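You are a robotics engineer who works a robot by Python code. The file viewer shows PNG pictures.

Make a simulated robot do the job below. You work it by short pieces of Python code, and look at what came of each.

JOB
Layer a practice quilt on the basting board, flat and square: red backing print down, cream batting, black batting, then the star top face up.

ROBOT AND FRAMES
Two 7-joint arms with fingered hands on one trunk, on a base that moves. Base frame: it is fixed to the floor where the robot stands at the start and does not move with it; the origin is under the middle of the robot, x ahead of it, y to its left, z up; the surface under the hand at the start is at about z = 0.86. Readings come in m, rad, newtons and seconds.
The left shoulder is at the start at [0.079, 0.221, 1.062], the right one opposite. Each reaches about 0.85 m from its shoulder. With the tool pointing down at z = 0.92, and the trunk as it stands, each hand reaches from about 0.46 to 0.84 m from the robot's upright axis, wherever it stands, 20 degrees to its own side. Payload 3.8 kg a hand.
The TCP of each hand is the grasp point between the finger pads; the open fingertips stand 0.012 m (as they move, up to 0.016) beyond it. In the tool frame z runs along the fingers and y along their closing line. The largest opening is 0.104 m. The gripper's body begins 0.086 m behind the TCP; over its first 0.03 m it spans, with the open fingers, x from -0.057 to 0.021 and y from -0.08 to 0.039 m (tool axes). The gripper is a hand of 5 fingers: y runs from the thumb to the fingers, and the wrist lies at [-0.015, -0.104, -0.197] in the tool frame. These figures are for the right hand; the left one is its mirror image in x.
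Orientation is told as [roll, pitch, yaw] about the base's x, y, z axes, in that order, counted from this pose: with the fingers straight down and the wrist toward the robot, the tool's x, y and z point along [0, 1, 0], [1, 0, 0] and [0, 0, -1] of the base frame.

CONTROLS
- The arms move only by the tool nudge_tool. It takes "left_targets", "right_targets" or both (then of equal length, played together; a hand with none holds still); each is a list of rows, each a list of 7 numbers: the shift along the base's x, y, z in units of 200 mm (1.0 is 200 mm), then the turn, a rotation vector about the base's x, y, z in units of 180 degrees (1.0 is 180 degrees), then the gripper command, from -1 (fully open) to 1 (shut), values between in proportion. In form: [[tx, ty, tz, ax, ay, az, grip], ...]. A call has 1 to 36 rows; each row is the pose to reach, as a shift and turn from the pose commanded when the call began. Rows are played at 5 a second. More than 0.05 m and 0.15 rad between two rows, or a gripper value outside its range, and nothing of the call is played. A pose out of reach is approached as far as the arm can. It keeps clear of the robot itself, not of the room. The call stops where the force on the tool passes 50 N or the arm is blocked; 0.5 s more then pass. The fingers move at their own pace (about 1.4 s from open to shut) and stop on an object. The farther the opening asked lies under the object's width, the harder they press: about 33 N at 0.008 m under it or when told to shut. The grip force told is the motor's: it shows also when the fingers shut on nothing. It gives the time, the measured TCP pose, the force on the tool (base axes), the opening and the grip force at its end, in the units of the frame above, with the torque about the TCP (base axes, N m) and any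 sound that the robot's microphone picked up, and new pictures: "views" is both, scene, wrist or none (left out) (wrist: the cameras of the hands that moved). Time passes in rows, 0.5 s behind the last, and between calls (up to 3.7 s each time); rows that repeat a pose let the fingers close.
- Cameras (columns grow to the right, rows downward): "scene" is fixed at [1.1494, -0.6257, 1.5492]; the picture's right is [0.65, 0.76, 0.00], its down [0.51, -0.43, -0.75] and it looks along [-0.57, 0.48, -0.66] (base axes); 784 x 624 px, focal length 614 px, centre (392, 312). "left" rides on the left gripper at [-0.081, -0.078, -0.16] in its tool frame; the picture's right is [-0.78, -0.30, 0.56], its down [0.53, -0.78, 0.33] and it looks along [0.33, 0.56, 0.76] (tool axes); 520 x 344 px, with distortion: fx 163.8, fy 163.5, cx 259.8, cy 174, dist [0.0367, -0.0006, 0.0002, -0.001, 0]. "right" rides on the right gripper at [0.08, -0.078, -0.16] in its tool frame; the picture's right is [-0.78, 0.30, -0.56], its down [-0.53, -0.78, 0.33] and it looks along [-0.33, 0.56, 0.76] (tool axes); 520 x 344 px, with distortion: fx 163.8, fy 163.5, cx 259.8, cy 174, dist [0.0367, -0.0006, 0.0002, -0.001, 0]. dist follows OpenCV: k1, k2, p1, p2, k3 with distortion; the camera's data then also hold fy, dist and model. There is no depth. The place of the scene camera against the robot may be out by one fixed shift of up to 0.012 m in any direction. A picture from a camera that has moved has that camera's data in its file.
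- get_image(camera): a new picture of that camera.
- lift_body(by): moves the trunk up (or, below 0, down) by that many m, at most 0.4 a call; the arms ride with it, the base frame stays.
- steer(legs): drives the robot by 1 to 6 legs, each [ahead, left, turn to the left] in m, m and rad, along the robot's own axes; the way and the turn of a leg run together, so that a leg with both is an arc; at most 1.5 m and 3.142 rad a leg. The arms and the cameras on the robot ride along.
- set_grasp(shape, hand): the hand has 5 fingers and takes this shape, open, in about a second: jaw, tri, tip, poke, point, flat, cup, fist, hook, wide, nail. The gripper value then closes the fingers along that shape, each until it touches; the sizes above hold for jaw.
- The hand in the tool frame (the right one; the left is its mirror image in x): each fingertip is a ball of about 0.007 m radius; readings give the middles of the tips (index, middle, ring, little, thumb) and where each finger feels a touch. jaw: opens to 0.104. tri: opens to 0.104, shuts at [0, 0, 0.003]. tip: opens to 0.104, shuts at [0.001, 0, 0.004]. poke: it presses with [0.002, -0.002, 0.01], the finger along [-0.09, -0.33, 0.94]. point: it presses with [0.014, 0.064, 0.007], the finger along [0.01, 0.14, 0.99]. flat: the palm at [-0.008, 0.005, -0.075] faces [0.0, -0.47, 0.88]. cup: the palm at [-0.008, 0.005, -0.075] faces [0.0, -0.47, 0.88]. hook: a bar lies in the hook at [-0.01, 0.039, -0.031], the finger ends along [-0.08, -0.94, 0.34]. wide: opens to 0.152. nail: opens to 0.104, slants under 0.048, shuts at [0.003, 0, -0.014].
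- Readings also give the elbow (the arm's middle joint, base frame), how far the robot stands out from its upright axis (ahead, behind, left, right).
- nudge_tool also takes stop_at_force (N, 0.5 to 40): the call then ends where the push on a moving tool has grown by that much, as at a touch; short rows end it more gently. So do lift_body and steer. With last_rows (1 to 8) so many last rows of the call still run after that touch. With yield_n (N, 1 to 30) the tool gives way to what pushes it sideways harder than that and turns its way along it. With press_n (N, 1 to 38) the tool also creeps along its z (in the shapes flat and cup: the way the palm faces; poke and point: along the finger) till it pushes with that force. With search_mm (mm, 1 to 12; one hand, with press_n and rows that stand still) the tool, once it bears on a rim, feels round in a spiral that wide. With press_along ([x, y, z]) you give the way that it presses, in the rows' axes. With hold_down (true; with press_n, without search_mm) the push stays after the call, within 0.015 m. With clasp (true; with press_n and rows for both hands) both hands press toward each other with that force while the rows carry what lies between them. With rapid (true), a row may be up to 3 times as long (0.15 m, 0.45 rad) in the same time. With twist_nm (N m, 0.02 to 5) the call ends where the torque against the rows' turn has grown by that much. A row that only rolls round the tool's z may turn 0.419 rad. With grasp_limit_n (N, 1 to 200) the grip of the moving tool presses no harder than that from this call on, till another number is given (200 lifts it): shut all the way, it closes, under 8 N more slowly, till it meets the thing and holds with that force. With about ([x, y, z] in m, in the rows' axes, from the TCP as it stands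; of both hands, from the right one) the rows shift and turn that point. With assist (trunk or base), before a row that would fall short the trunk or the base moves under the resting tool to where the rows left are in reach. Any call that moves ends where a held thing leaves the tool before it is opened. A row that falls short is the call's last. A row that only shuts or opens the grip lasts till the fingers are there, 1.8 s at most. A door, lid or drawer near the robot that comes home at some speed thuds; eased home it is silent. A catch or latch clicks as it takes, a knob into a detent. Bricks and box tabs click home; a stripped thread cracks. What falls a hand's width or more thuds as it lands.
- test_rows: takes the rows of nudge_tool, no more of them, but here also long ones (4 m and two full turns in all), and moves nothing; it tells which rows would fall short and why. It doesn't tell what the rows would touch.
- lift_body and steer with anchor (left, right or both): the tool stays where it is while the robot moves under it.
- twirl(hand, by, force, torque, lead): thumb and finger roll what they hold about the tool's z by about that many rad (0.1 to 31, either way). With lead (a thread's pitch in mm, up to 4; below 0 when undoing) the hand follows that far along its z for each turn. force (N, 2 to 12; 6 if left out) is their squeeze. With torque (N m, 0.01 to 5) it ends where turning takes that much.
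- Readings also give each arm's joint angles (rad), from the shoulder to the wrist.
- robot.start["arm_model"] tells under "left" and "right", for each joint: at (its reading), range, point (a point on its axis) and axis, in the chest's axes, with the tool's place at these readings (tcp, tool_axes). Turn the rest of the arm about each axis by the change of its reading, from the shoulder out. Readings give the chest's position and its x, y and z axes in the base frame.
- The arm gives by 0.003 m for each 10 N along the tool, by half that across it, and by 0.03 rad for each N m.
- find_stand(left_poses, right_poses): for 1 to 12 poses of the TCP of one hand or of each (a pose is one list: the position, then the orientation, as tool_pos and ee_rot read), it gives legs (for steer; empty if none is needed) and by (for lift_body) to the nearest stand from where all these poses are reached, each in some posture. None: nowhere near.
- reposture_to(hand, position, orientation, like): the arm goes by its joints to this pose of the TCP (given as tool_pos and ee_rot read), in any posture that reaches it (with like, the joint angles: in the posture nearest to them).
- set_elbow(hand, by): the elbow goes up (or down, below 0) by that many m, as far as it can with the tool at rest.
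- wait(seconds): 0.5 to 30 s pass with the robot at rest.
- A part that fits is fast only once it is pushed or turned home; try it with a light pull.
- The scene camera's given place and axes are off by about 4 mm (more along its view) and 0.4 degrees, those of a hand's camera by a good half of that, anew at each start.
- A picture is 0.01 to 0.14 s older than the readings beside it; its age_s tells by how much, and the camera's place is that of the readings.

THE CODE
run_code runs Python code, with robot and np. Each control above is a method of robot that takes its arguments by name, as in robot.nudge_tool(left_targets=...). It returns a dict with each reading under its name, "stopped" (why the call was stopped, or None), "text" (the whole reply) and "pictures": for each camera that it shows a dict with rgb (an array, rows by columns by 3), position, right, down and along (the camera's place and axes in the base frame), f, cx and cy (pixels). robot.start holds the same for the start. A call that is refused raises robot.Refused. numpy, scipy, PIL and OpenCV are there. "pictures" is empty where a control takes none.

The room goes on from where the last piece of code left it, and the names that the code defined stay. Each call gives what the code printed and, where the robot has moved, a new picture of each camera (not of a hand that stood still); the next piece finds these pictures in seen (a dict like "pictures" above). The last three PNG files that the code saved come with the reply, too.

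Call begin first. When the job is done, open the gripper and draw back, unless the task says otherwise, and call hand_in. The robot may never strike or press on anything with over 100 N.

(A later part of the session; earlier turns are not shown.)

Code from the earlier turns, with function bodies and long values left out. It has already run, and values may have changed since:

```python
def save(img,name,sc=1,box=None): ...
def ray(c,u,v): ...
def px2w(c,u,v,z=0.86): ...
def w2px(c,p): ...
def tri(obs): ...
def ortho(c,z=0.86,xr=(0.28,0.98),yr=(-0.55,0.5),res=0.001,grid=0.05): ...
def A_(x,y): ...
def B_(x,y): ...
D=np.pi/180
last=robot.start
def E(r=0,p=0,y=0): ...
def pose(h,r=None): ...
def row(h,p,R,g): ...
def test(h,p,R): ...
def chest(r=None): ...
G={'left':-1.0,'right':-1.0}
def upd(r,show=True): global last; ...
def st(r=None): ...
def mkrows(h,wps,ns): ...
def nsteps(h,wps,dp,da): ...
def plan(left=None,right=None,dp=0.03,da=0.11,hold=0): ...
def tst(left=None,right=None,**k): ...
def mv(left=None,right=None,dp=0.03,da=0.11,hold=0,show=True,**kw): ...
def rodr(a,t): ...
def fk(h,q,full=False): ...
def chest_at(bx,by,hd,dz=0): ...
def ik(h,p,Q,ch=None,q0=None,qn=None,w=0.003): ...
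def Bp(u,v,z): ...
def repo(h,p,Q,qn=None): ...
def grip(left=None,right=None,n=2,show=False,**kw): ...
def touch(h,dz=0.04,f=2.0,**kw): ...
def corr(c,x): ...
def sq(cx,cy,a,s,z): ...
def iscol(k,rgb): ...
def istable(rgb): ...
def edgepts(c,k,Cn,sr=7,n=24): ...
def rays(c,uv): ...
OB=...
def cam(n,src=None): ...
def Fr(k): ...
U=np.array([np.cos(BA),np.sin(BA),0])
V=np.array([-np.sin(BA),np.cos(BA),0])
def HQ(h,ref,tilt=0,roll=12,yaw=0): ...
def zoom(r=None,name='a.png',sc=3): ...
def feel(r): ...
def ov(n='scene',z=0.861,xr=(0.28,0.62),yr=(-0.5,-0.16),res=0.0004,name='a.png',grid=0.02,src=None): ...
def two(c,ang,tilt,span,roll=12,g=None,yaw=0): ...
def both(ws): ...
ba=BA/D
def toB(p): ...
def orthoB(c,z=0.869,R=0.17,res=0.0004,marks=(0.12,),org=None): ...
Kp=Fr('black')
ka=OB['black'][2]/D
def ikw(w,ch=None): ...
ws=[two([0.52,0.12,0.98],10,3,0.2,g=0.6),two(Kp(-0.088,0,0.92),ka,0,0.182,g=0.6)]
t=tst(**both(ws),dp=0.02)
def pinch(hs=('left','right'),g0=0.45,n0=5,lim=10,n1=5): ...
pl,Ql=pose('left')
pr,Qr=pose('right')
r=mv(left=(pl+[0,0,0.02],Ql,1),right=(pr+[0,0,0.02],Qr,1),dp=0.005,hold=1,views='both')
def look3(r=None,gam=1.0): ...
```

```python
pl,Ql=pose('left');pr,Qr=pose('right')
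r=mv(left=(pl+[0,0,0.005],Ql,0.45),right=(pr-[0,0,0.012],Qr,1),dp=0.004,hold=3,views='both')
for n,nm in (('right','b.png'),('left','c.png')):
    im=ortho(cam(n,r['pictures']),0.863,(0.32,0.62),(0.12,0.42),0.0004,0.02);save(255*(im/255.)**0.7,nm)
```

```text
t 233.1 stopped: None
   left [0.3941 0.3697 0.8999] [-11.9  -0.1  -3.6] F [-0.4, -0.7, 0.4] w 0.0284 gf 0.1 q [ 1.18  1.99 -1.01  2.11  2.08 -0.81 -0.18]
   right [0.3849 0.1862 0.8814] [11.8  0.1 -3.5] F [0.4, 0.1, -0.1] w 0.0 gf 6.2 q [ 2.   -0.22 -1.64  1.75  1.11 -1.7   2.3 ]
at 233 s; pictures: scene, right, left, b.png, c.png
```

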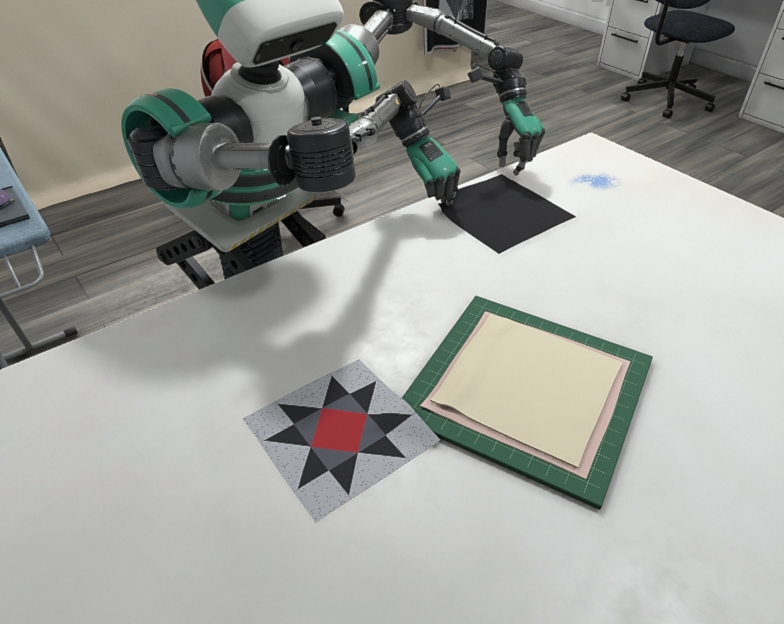

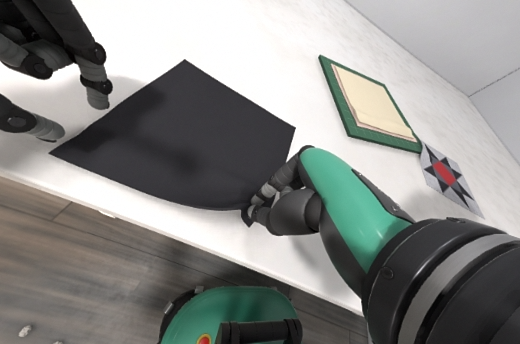

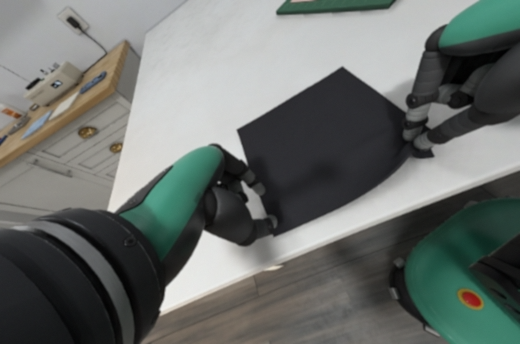

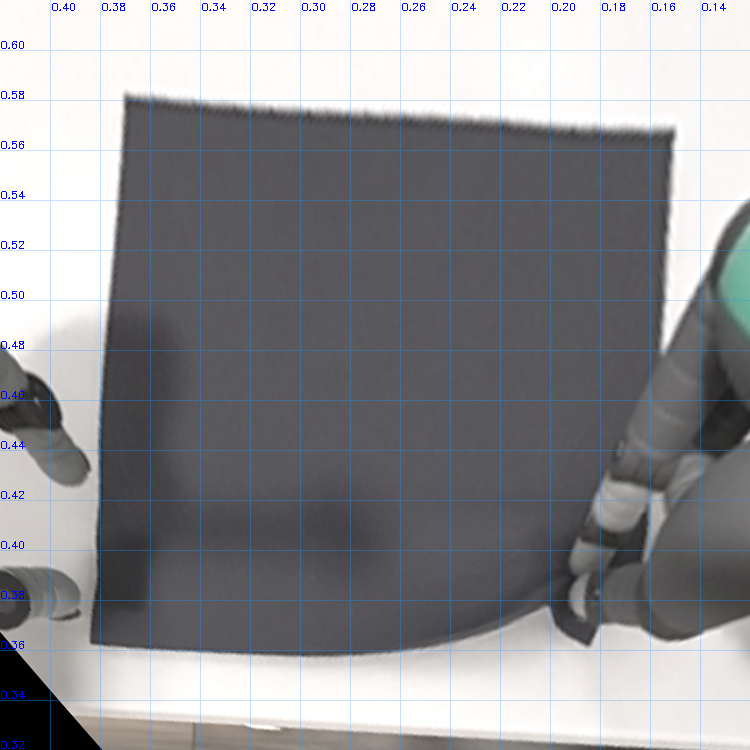

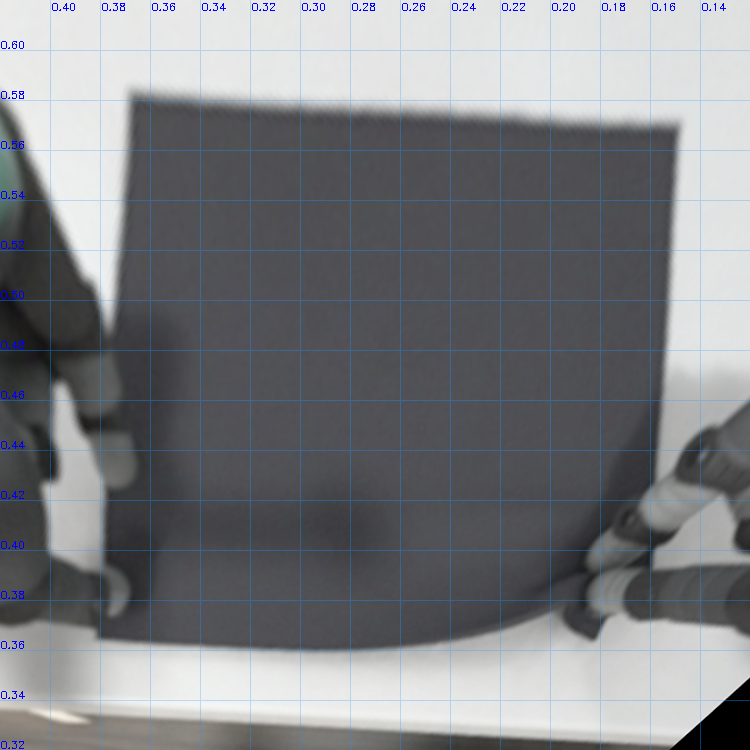

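```python
pr,Qr=pose('right');pl,Ql=pose('left')
r=mv(right=(pr+[0,0,0.008],Qr,1),dp=0.004)
r=grip(right=0.45,n=4)
r=mv(left=(pl+[0,0,0.02],Ql,0.45),right=(pr+[0,0,0.04],Qr,0.45),dp=0.008,hold=2,views='both')
for n,nm in (('right','b.png'),('left','c.png')):
    im=ortho(cam(n,r['pictures']),0.863,(0.32,0.62),(0.12,0.42),0.0004,0.02);save(255*(im/255.)**0.7,nm)
```

```text
t 234.0 stopped: None
   left [0.3941 0.3697 0.8999] [-11.9  -0.1  -3.6] F [-0.2, -0.3, -0.4] w 0.0286 gf 0.0 q [ 1.18  1.99 -1.01  2.11  2.08 -0.81 -0.18]
   right [0.3846 0.1882 0.8892] [11.8  0.1 -3.5] F [-0.2, -0.6, 0.2] w 0.0 gf 6.5 q [ 2.   -0.22 -1.62  1.74  1.12 -1.72  2.29]
t 237.4 stopped: None
   left [0.3934 0.3698 0.9186] [-11.9  -0.1  -3.6] F [0.0, -0.4, -0.3] w 0.0286 gf 0.1 q [ 1.2   2.   -0.96  2.11  2.1  -0.86 -0.16]
   right [0.3842 0.1855 0.9212] [11.8  0.1 -3.5] F [-1.2, 0.3, -0.1] w 0.0296 gf 0.0 q [ 2.05 -0.21 -1.55  1.74  1.17 -1.75  2.26]
at 237 s; pictures: scene, right, left, b.png, c.png
```

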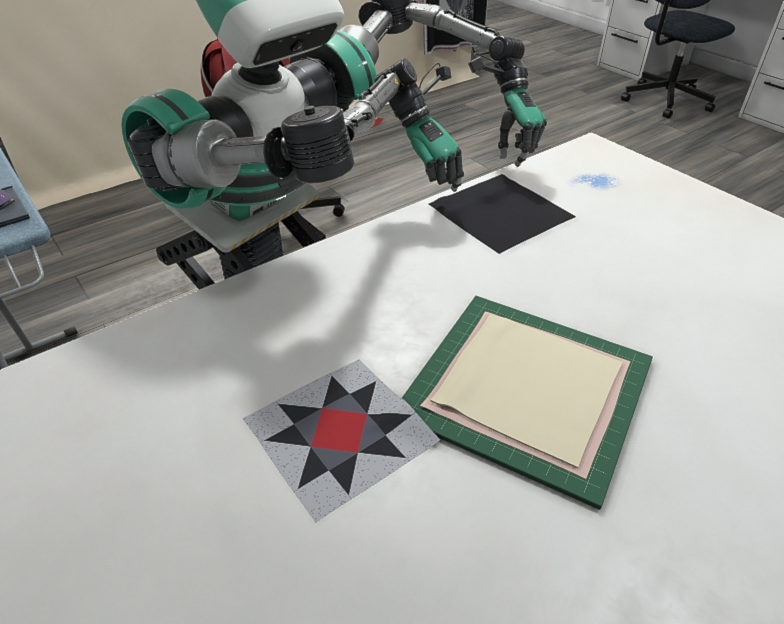

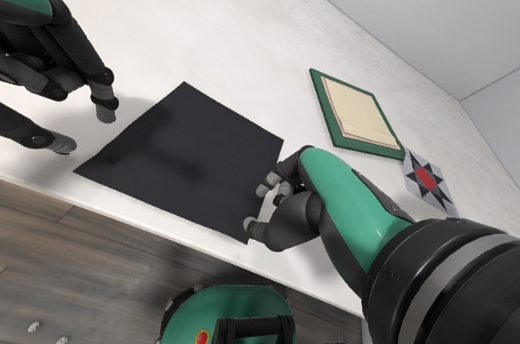

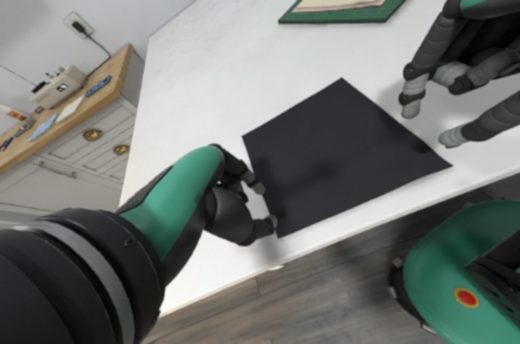

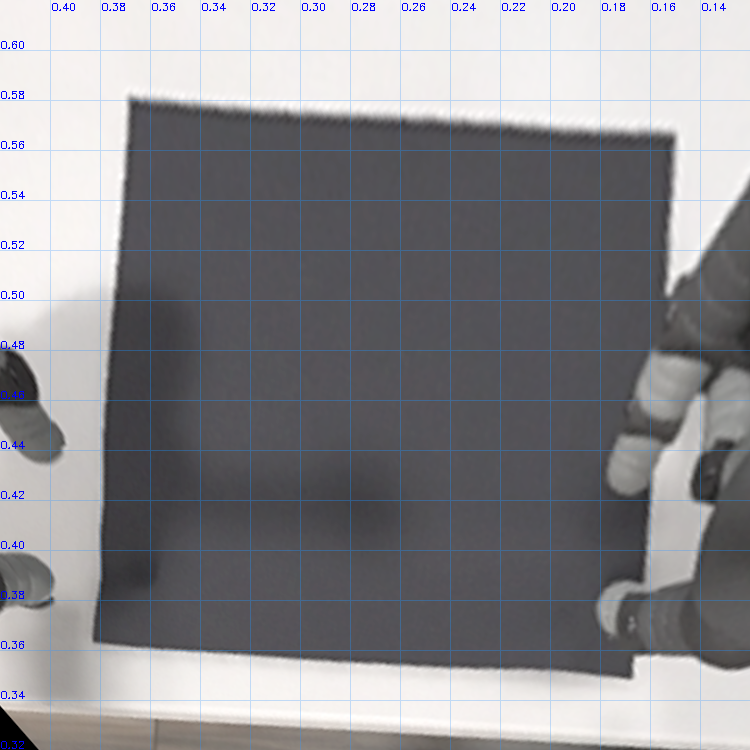

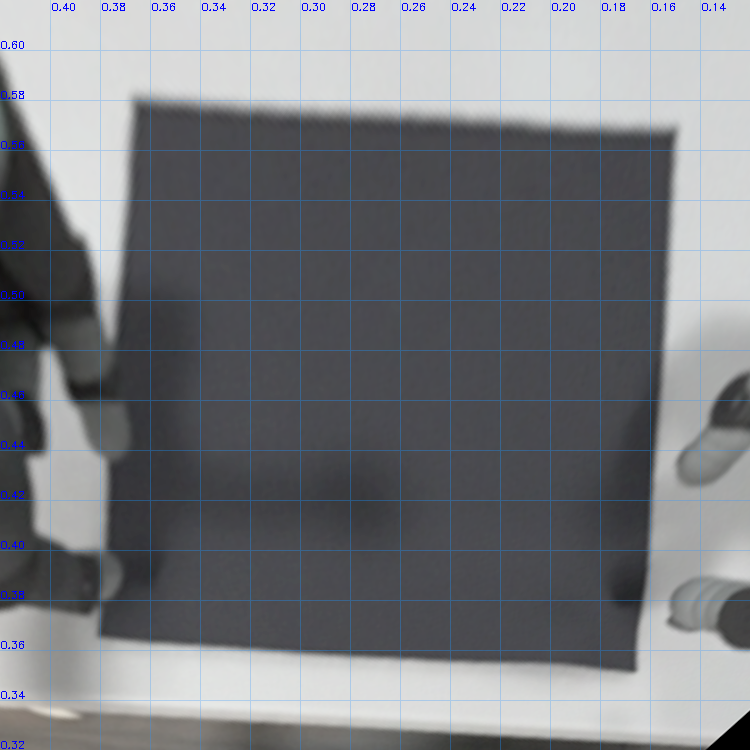

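```python
OB['black'][:3]=[0.4655,0.2664,-3.7*D];Kp=Fr('black');ka=-3.7
r=mv(**both([two(Kp(-0.0805,0,0.895),ka,0,0.179,g=0.45),two(Kp(-0.0805,0,0.878),ka,0,0.179,g=0.45)]),dp=0.006,hold=2)
r=mv(**both([two(Kp(-0.0805,0,0.877),ka,0,0.179,g=0.45)]),dp=0.006,hold=2)
r=pinch(g0=0.45,lim=10)
if r['stopped']: r=grip(left=1,right=1,n=4,show=True,press_n=3,press_along=[0,0,-1])
pl,Ql=pose('left');pr,Qr=pose('right')
r=mv(left=(pl+[0,0,0.02],Ql,1),right=(pr+[0,0,0.02],Qr,1),dp=0.005,hold=1,views='both');feel(r)
look3(r,0.6)
```

```text
t 239.7 stopped: None
   left [0.3909 0.3607 0.8787] [-12.    0.1  -4.1] F [0.2, -0.2, -0.5] w 0.0286 gf 0.0 q [ 1.16  2.   -1.05  2.15  2.06 -0.74 -0.18]
   right [0.3811 0.1816 0.8784] [12.  -0.1 -3.8] F [-0.2, -0.3, 0.5] w 0.0296 gf 0.1 q [ 2.   -0.22 -1.64  1.78  1.12 -1.71  2.34]
t 240.3 stopped: None
   left [0.3906 0.3597 0.8758] [-12.    0.1  -3.7] F [0.5, 0.5, 0.1] w 0.0286 gf 0.0 q [ 1.16  2.   -1.05  2.15  2.05 -0.74 -0.17]
   right [0.3786 0.1828 0.8777] [12.  -0.1 -3.8] F [-0.2, 0.5, 0.0] w 0.0296 gf 0.1 q [ 2.   -0.22 -1.65  1.78  1.11 -1.71  2.34]
t 242.8 stopped: None
   left [0.3902 0.3598 0.8749] [-11.8   0.1  -3.7] F [-0.8, 0.1, 4.2] w 0.0 gf 4.7 q [ 1.16  2.   -1.06  2.15  2.05 -0.73 -0.17]
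   right [0.3782 0.1825 0.8737] [12.1 -0.2 -3.8] F [0.6, -0.6, 3.5] w 0.0003 gf 0.0 q [ 2.   -0.22 -1.66  1.78  1.1  -1.7   2.34]
   left idx [-0.0006, 0.007, 0.0053] th [-0.0002, -0.0088, 0.0046] touch None mean [-0.04, -0.14, 2.5]
   right idx [0.0027, 0.0064, 0.0055] th [-0.0008, -0.0107, 0.0042] touch None mean [0.1, 0.0, 2.28]
t 244.5 stopped: None
   left [0.3916 0.3603 0.8936] [-11.9   0.1  -3.7] F [-0.4, 0.1, -0.3] w 0.0 gf 10.3 q [ 1.18  2.   -1.02  2.15  2.07 -0.78 -0.16]
   right [0.3799 0.1829 0.892 ] [12.  -0.1 -3.8] F [-0.5, 0.0, 0.0] w 0.0003 gf 9.8 q [ 2.02 -0.22 -1.61  1.77  1.13 -1.73  2.32]
   left idx [-0.0014, 0.0028, 0.0044] th [0.0016, -0.0045, 0.0032] touch None mean None
   right idx [0.0013, 0.0049, 0.0034] th [-0.0002, -0.0104, 0.0033] touch None mean None
at 245 s; pictures: scene, right, left, b.png, c.png
```

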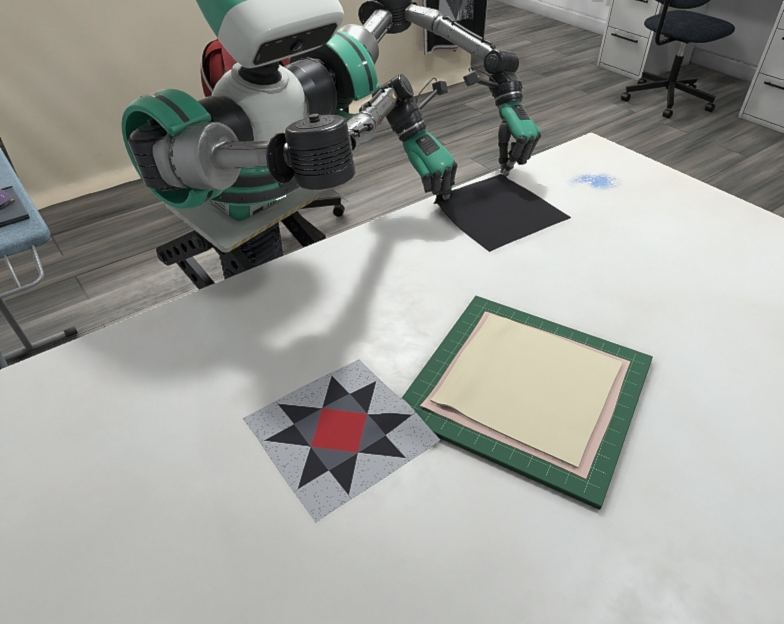

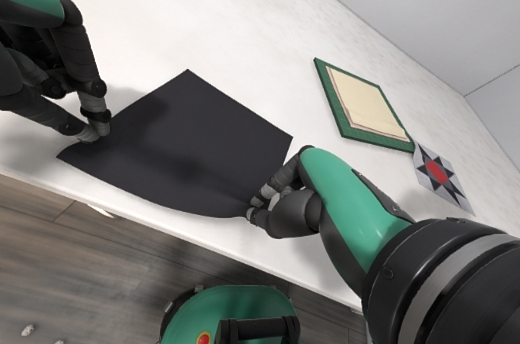

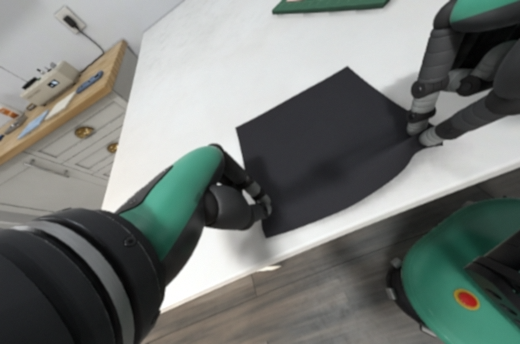

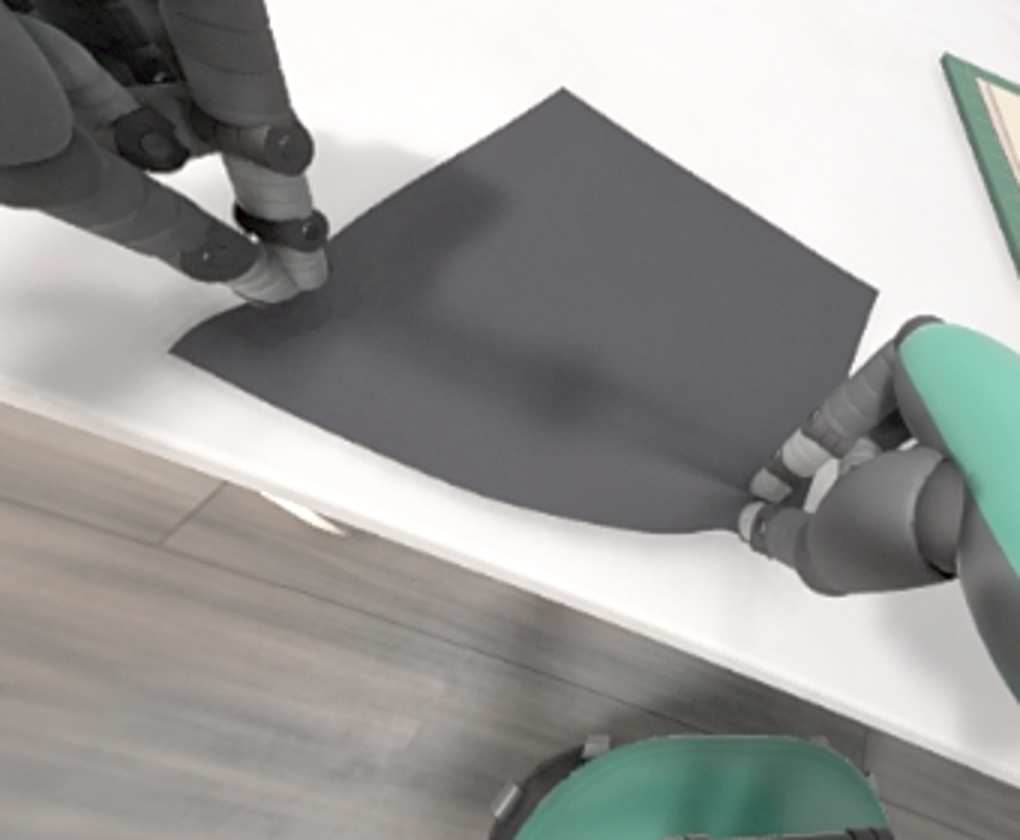

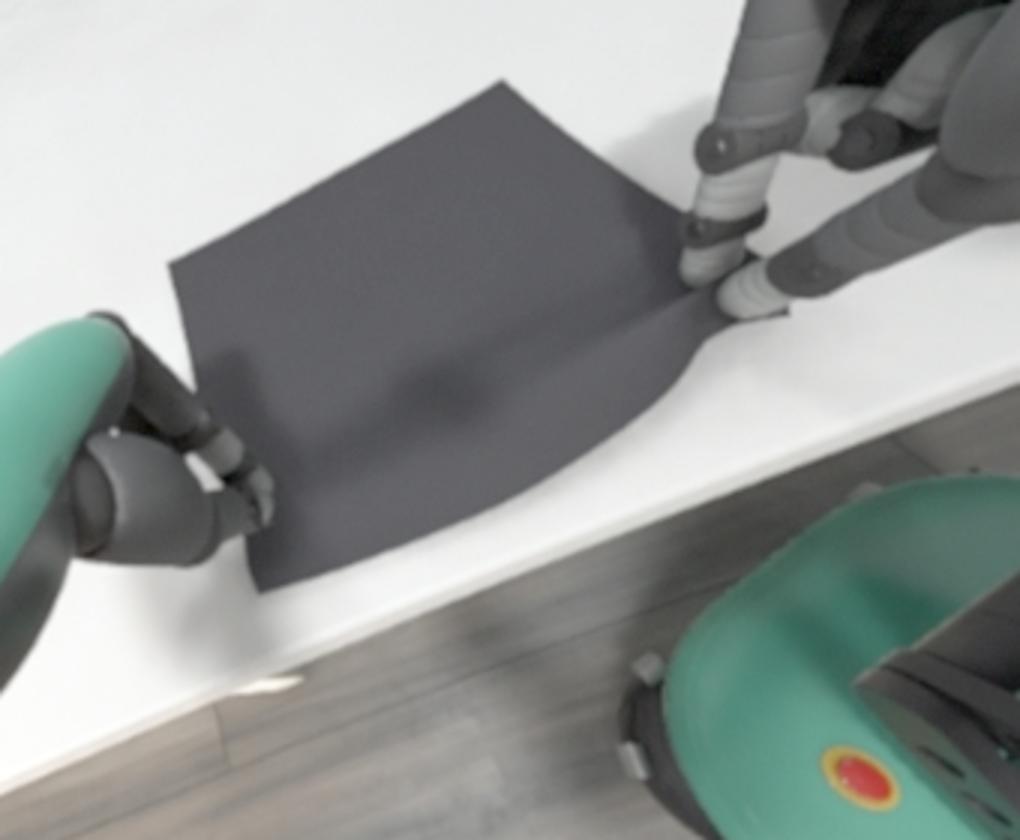

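```python
pl,Ql=pose('left');pr,Qr=pose('right')
r=mv(left=(pl+[0,0,0.005],Ql,0.4),right=(pr-[0,0,0.010],Qr,1),dp=0.004,hold=3,views='both')
for n,nm in (('right','b.png'),('left','c.png')):
    im=ortho(cam(n,r['pictures']),0.863,(0.32,0.62),(0.12,0.42),0.0004,0.02);save(255*(im/255.)**0.7,nm)
```

```text
t 246.4 stopped: None
   left [0.3902 0.3596 0.8984] [-11.9   0.1  -3.7] F [-0.7, 0.2, -0.1] w 0.0303 gf 0.1 q [ 1.18  2.01 -1.    2.15  2.08 -0.79 -0.15]
   right [0.3802 0.1822 0.8816] [12.  -0.1 -3.8] F [-0.3, 0.2, 0.1] w 0.0003 gf 10.5 q [ 2.   -0.22 -1.63  1.77  1.11 -1.72  2.33]
at 246 s; pictures: scene, right, left, b.png, c.png
```

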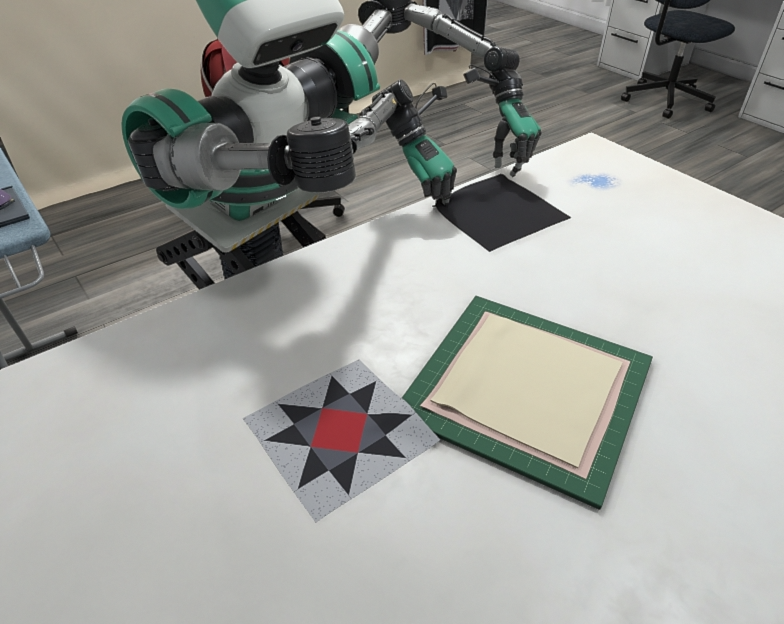

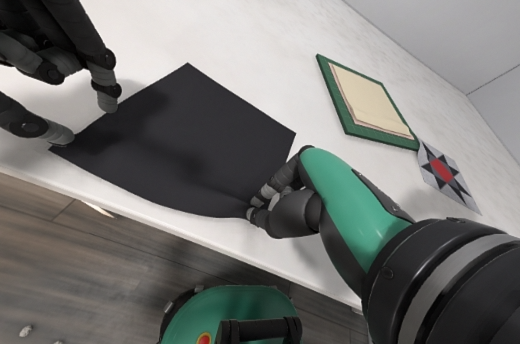

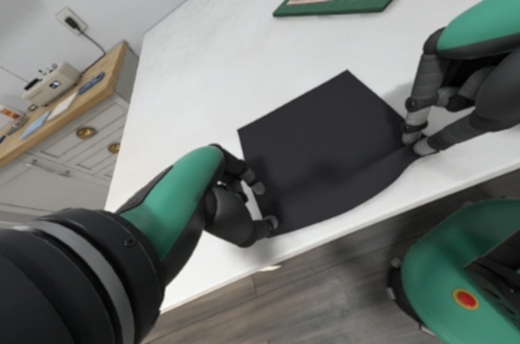

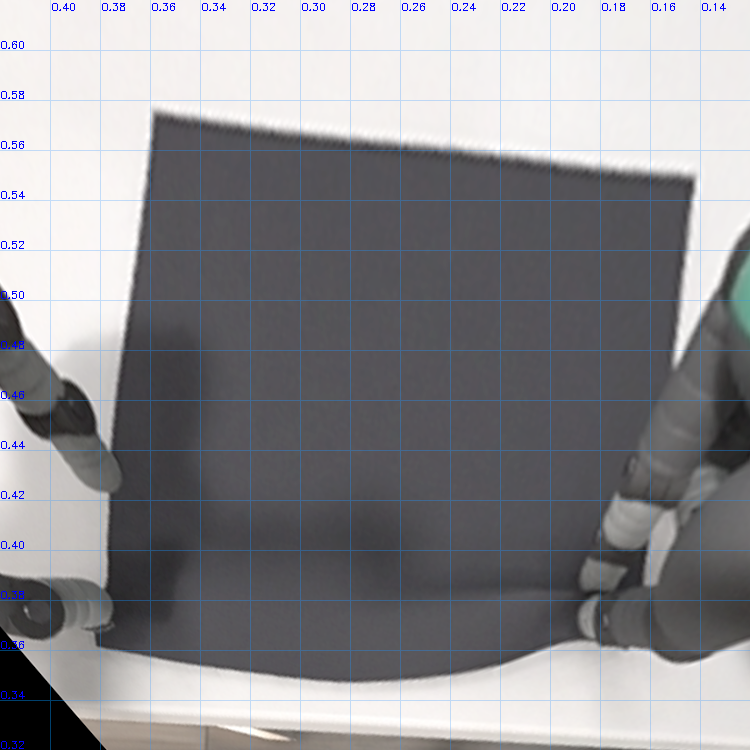

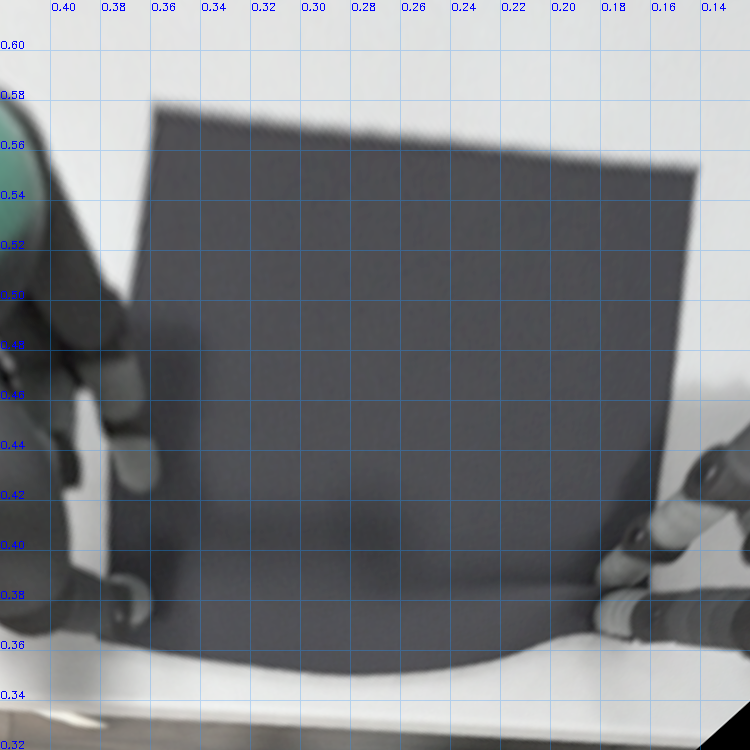

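```python
QL=HQ('left',-6)
r=mv(left=[([0.3895,0.357,0.888],QL,0.4),([0.3895,0.357,0.877],QL,0.4)],dp=0.005,hold=2)
r=grip(left=0.4,n=7,show=True,press_n=4,press_along=[0,0,-1],grasp_limit_n=10);feel(r)
r=grip(left=1,n=6,show=True,press_n=4,press_along=[0,0,-1],grasp_limit_n=10);feel(r)
r=upd(robot.wait(seconds=1.5));feel(r)
im=robot.get_image(camera='right')['pictures']['right']['rgb'];save(255*(im/255.)**0.6,'a.png',5,(0,70,200,230))
pl,Ql=pose('left');pr,Qr=pose('right')
r=mv(left=(pl+[0,0,0.018],Ql,1),right=(pr+[0,0,0.011],Qr,1),dp=0.003,hold=1,views='both');feel(r)
look3(r,0.6)
```

```text
t 248.0 stopped: None
   left [0.3904 0.3567 0.878 ] [-12.    0.1  -6.1] F [-0.5, 0.4, 0.5] w 0.0304 gf 0.0 q [ 1.17  1.99 -1.06  2.14  2.08 -0.76 -0.22]
   right [0.3802 0.1822 0.8817] [12.  -0.1 -3.8] F [0.3, 0.5, 0.8] w 0.0003 gf 10.0 q [ 2.   -0.22 -1.63  1.77  1.11 -1.72  2.33]
t 249.8 stopped: None
   left [0.3913 0.3577 0.8737] [-12.    0.   -6.1] F [-1.2, -0.3, 3.5] w 0.0317 gf 0.1 q [ 1.17  1.98 -1.07  2.14  2.08 -0.75 -0.23]
   right [0.38   0.1819 0.8818] [12.1 -0.1 -3.8] F [0.5, -0.7, 0.4] w 0.0003 gf 10.1 q [ 2.   -0.22 -1.63  1.77  1.11 -1.72  2.33]
   left idx [-0.0008, 0.0224, 0.0038] th [0.0, -0.0235, 0.0032] touch None mean [-0.03, 0.19, 3.1]
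   right idx [0.0013, 0.0049, 0.0034] th [-0.0002, -0.0104, 0.0033] touch None mean [-0.17, 0.07, 0.16]
t 251.5 stopped: None
   left [0.3901 0.3563 0.8748] [-12.   0.  -6.] F [-1.6, 0.3, 5.2] w 0.0001 gf 7.3 q [ 1.17  1.98 -1.06  2.14  2.07 -0.75 -0.22]
   right [0.3799 0.1814 0.8826] [12.1 -0.1 -3.8] F [-0.1, 0.4, -0.2] w 0.0003 gf 10.2 q [ 2.   -0.22 -1.63  1.77  1.11 -1.72  2.33]
   left idx [-0.0012, 0.006, 0.0054] th [-0.0001, -0.0113, 0.0044] touch None mean [-0.2, 0.04, 4.79]
   right idx [0.0013, 0.0049, 0.0034] th [-0.0002, -0.0104, 0.0033] touch None mean [-0.02, -0.04, -0.1]
t 253.2 stopped: None
   left [0.3904 0.3562 0.8744] [-12.    0.1  -6. ] F [-0.9, -0.9, 3.7] w 0.0001 gf 10.4 q [ 1.17  1.98 -1.06  2.14  2.08 -0.75 -0.22]
   right [0.3802 0.1814 0.8826] [12.1 -0.1 -3.8] F [-0.3, 0.3, 0.3] w 0.0003 gf 10.5 q [ 2.   -0.22 -1.63  1.77  1.11 -1.72  2.33]
   left idx [-0.0034, 0.0031, 0.0033] th [-0.0013, -0.0113, 0.0038] touch None mean [-0.79, -0.07, 4.45]
   right idx [0.0013, 0.0049, 0.0034] th [-0.0002, -0.0104, 0.0033] touch None mean [-0.09, 0.06, 0.06]
t 254.9 stopped: None
   left [0.3897 0.3578 0.889 ] [-12.1   0.1  -6.1] F [0.0, -0.3, 0.6] w 0.0001 gf 9.9 q [ 1.18  1.99 -1.03  2.14  2.09 -0.79 -0.22]
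   right [0.3803 0.1822 0.8945] [12.  -0.1 -3.8] F [-0.9, 0.3, -0.5] w 0.0003 gf 10.0 q [ 2.02 -0.22 -1.61  1.77  1.13 -1.73  2.32]
   left idx [-0.0034, 0.0031, 0.0033] th [-0.0013, -0.0113, 0.0038] touch None mean None
   right idx [0.0013, 0.0049, 0.0034] th [-0.0002, -0.0104, 0.0033] touch None mean None
at 255 s; pictures: scene, right, left, a.png, b.png, c.png
```

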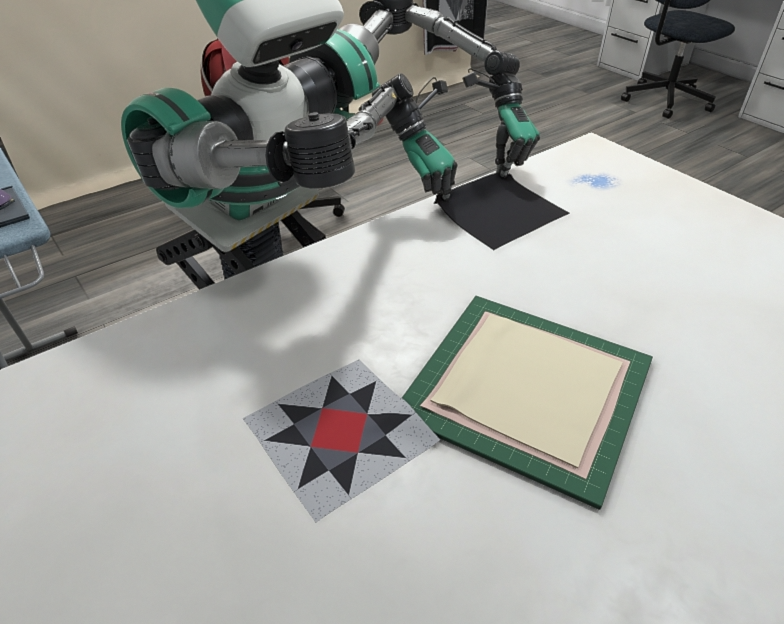

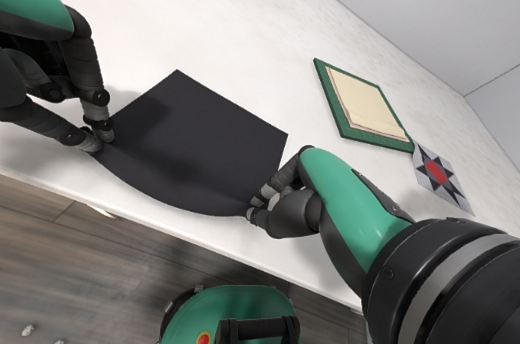

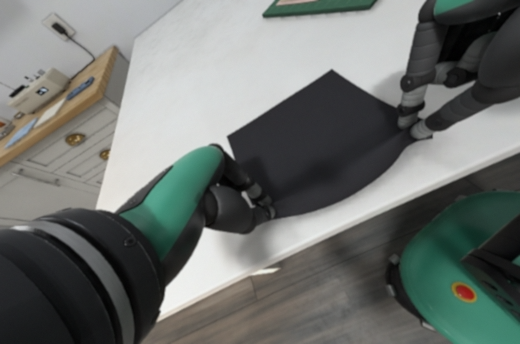

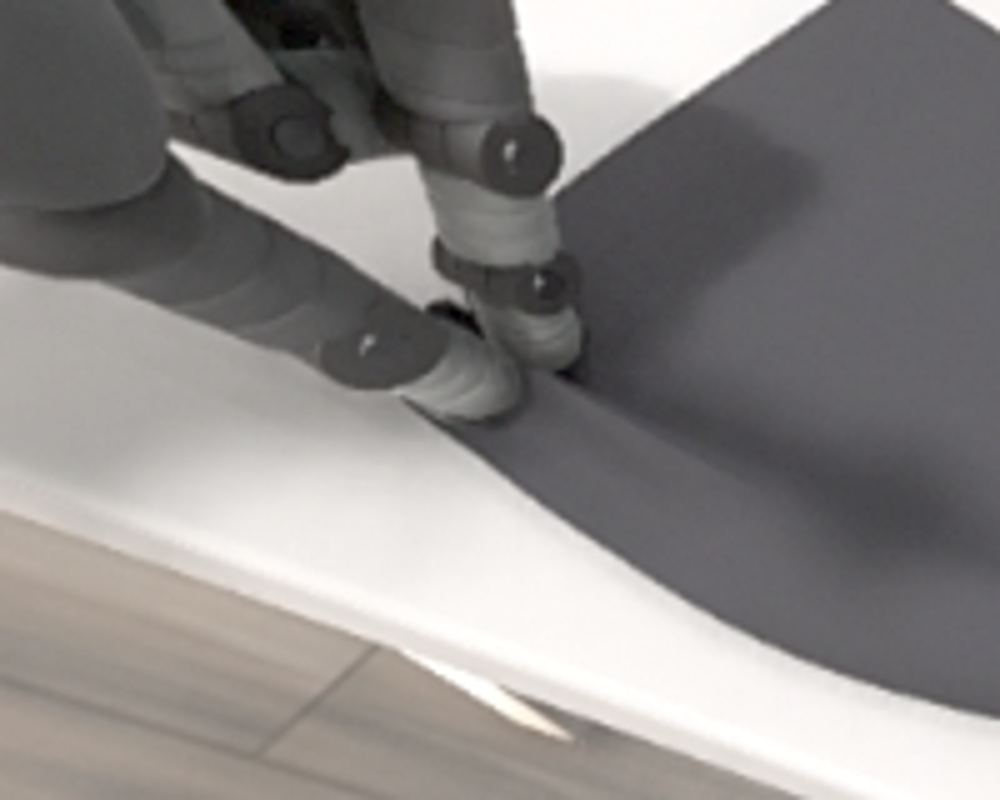

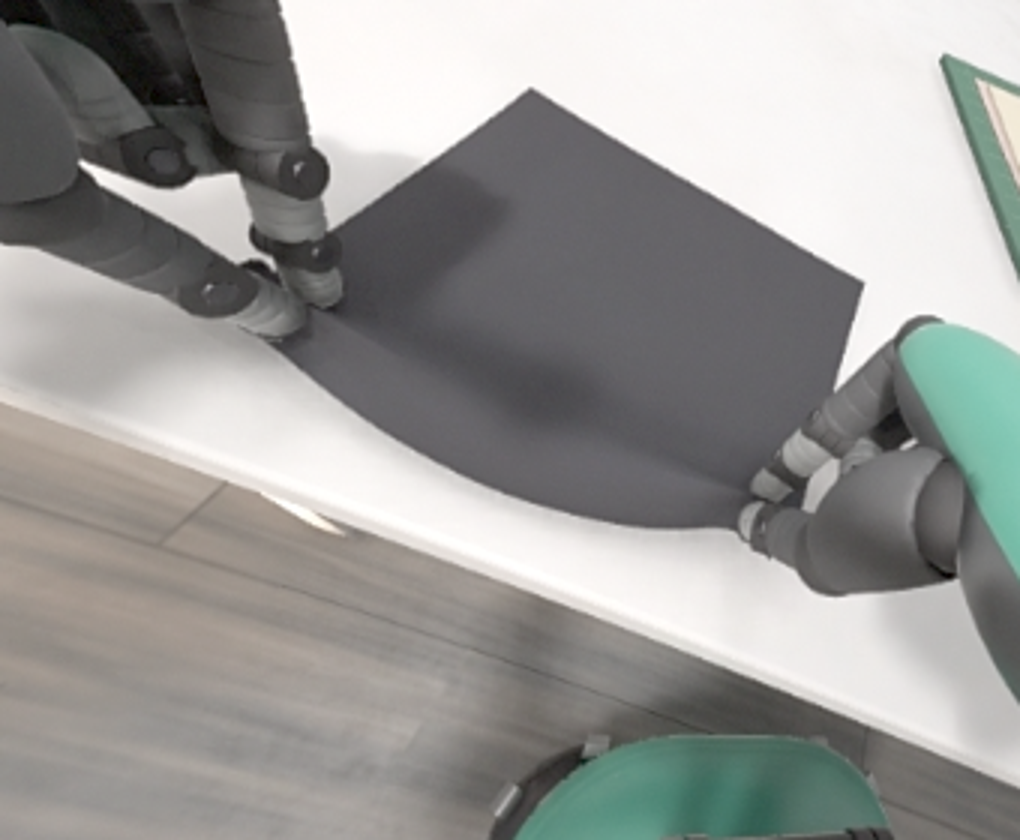

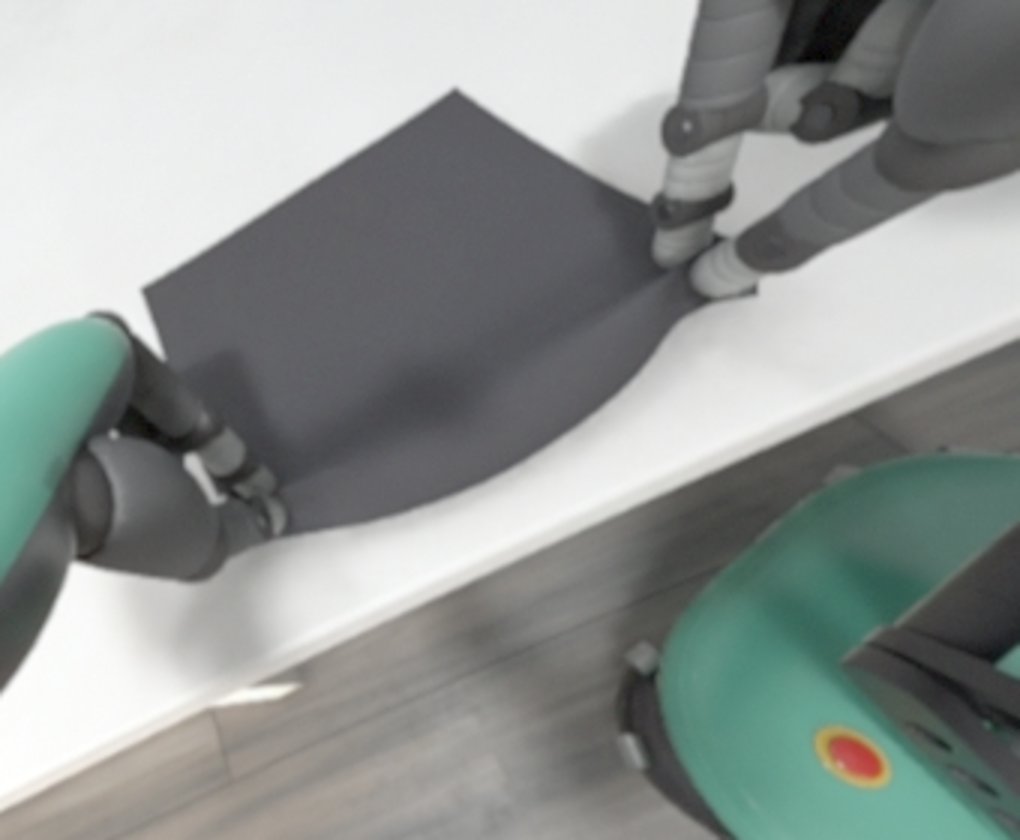

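```python
sp=0.176
ws=[two([0.41,0.268,0.95],-3,0,sp),two([0.47,0.26,1.03],0,12,sp),two([0.55,0.24,1.105],3,25,sp)]
ws2=[two([0.72,0.1,1.11],14,35,sp),two(Bp(0.12,0,1.085),ba,50,sp)]
print(tst(**both(ws+ws2),dp=0.03))
t=tst(**both(ws),dp=0.01);print(t)
if t.startswith('every'):
    r=mv(**both(ws),dp=0.01,hold=2);feel(r)
```

```text
every row is in reach
every row is in reach
t 261.4 stopped: None
   left [0.5465 0.3272 1.1067] [-11.9 -25.    3.2] F [-0.6, 0.5, -0.3] w 0.0001 gf 9.5 q [ 1.27  1.41 -0.48  1.94  1.53 -1.04  0.38]
   right [0.5541 0.1515 1.1051] [ 12.3 -24.7   2.8] F [0.7, -0.3, -0.5] w 0.0003 gf 9.4 q [ 2.37  0.08 -1.58  1.66  1.03 -1.55  1.79]
   left idx [-0.0034, 0.0031, 0.0033] th [0.0006, -0.0093, 0.0046] touch None mean [0.02, -0.34, 0.56]
   right idx [0.0013, 0.0049, 0.0034] th [-0.0002, -0.0104, 0.0033] touch None mean [-0.04, -0.03, 0.39]
at 262 s; pictures: scene, right, left
```

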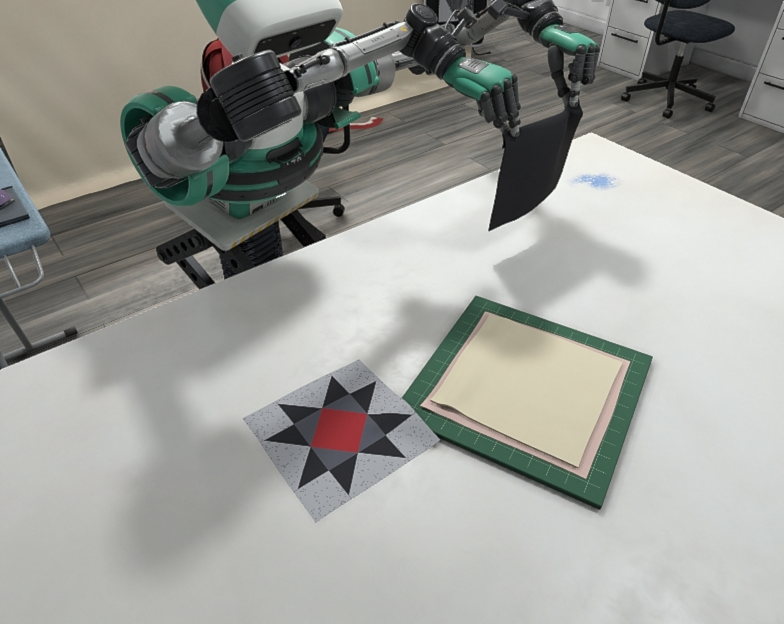

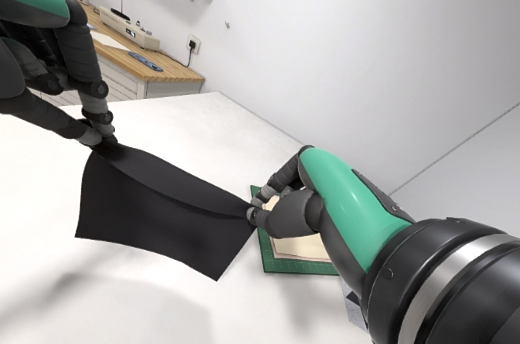

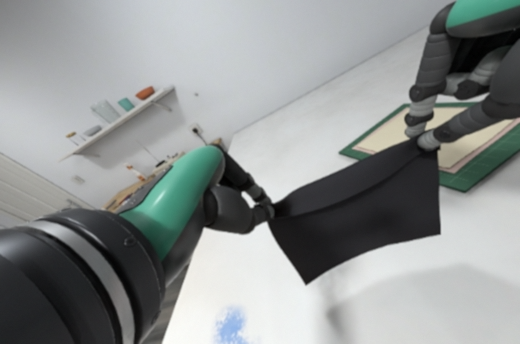

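```python
ws2=[two([0.72,0.1,1.11],14,35,sp),two(Bp(0.10,0.001,1.10),ba,47,sp)]
t=tst(**both(ws2),dp=0.015);print(t)
if t.startswith('every'):
    r=mv(**both(ws2),dp=0.015,hold=3);feel(r);print(last['left_elbow'],last['right_elbow'])
```

```text
every row is in reach
t 269.4 stopped: None
   left [0.8854 0.0493 1.0999] [-12.  -46.8  20.1] F [0.5, -0.5, 0.7] w 0.0001 gf 10.1 q [ 1.74 -0.01 -1.04  0.84  0.04 -0.83  1.15]
   right [ 0.9481 -0.1148  1.098 ] [ 11.7 -47.   20.5] F [-0.2, 0.4, -0.5] w 0.0003 gf 10.5 q [ 2.02  0.56 -1.7   0.85  1.81 -0.2   0.04]
   left idx [-0.0027, -0.0037, 0.0007] th [0.0079, 0.0024, -0.0002] touch None mean [0.27, 0.17, 0.1]
   right idx [0.0013, 0.0049, 0.0034] th [-0.0002, -0.0104, 0.0033] touch None mean [-0.01, -0.05, -0.05]
[0.3872, 0.1687, 1.0575] [0.4678, -0.3717, 1.1128]
at 270 s; pictures: scene, right, left
```

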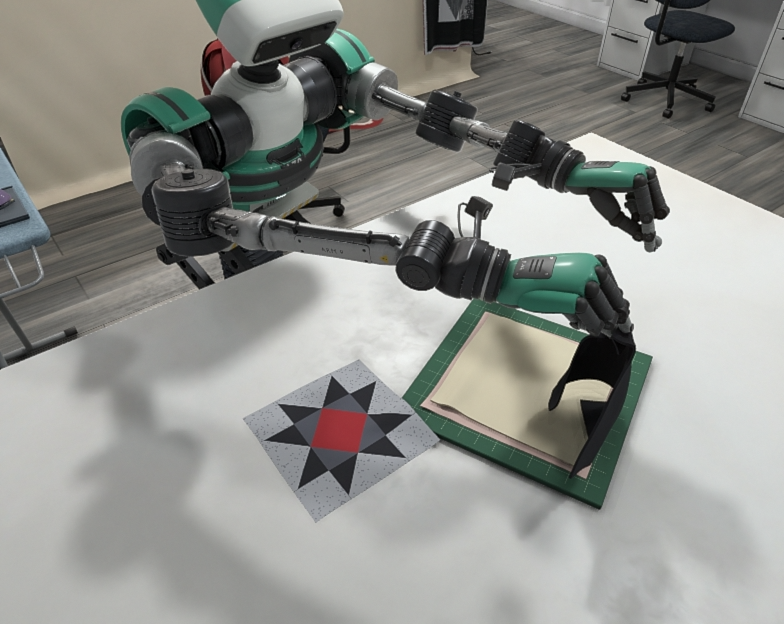

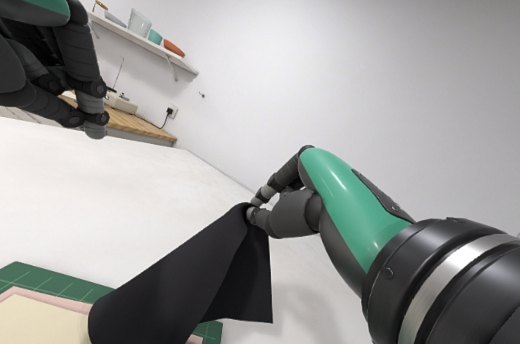

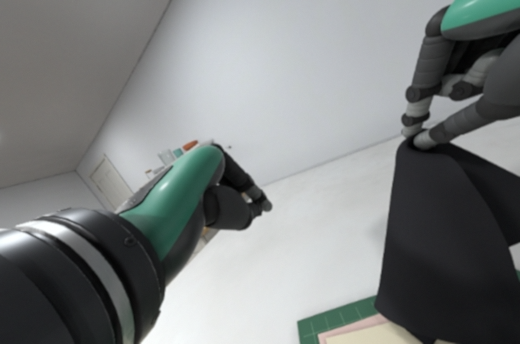

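```python
pr,Qr=pose('right');pl,Ql=pose('left')
wr=[(pr+[0,0,0.05]-U*0.005,Qr,1),(pr+[0,0,0.095]-U*0.03,Qr,1)]
wl=[(pl+V*0.03,Ql,1),(pl+V*0.06-U*0.05,Ql,0.4)]
t=tst(left=wl,right=wr,dp=0.008);print(t)
if t.startswith('every'):
    r=mv(left=wl,right=wr,dp=0.008,hold=3);feel(r)
```

```text
every row is in reach
t 274.3 stopped: None
   left [0.8195 0.0893 1.0992] [-12.  -46.8  20.1] F [-1.1, 0.3, -0.1] w 0.0306 gf 0.1 q [ 1.58  0.27 -0.99  1.36  0.07 -1.03  1.12]
   right [ 0.9201 -0.125   1.1951] [ 11.7 -47.   20.5] F [-0.6, 0.1, 0.2] w 0.0003 gf 10.6 q [ 2.17  0.6  -1.68  0.9   1.73 -0.36  0.15]
   left idx [0.0006, 0.0234, 0.0028] th [0.0009, -0.0238, 0.0033] touch None mean [-0.19, 0.19, 0.04]
   right idx [0.0013, 0.0049, 0.0034] th [-0.0002, -0.0104, 0.0033] touch None mean [0.09, -0.22, -0.44]
at 274 s; pictures: scene, right, left
```

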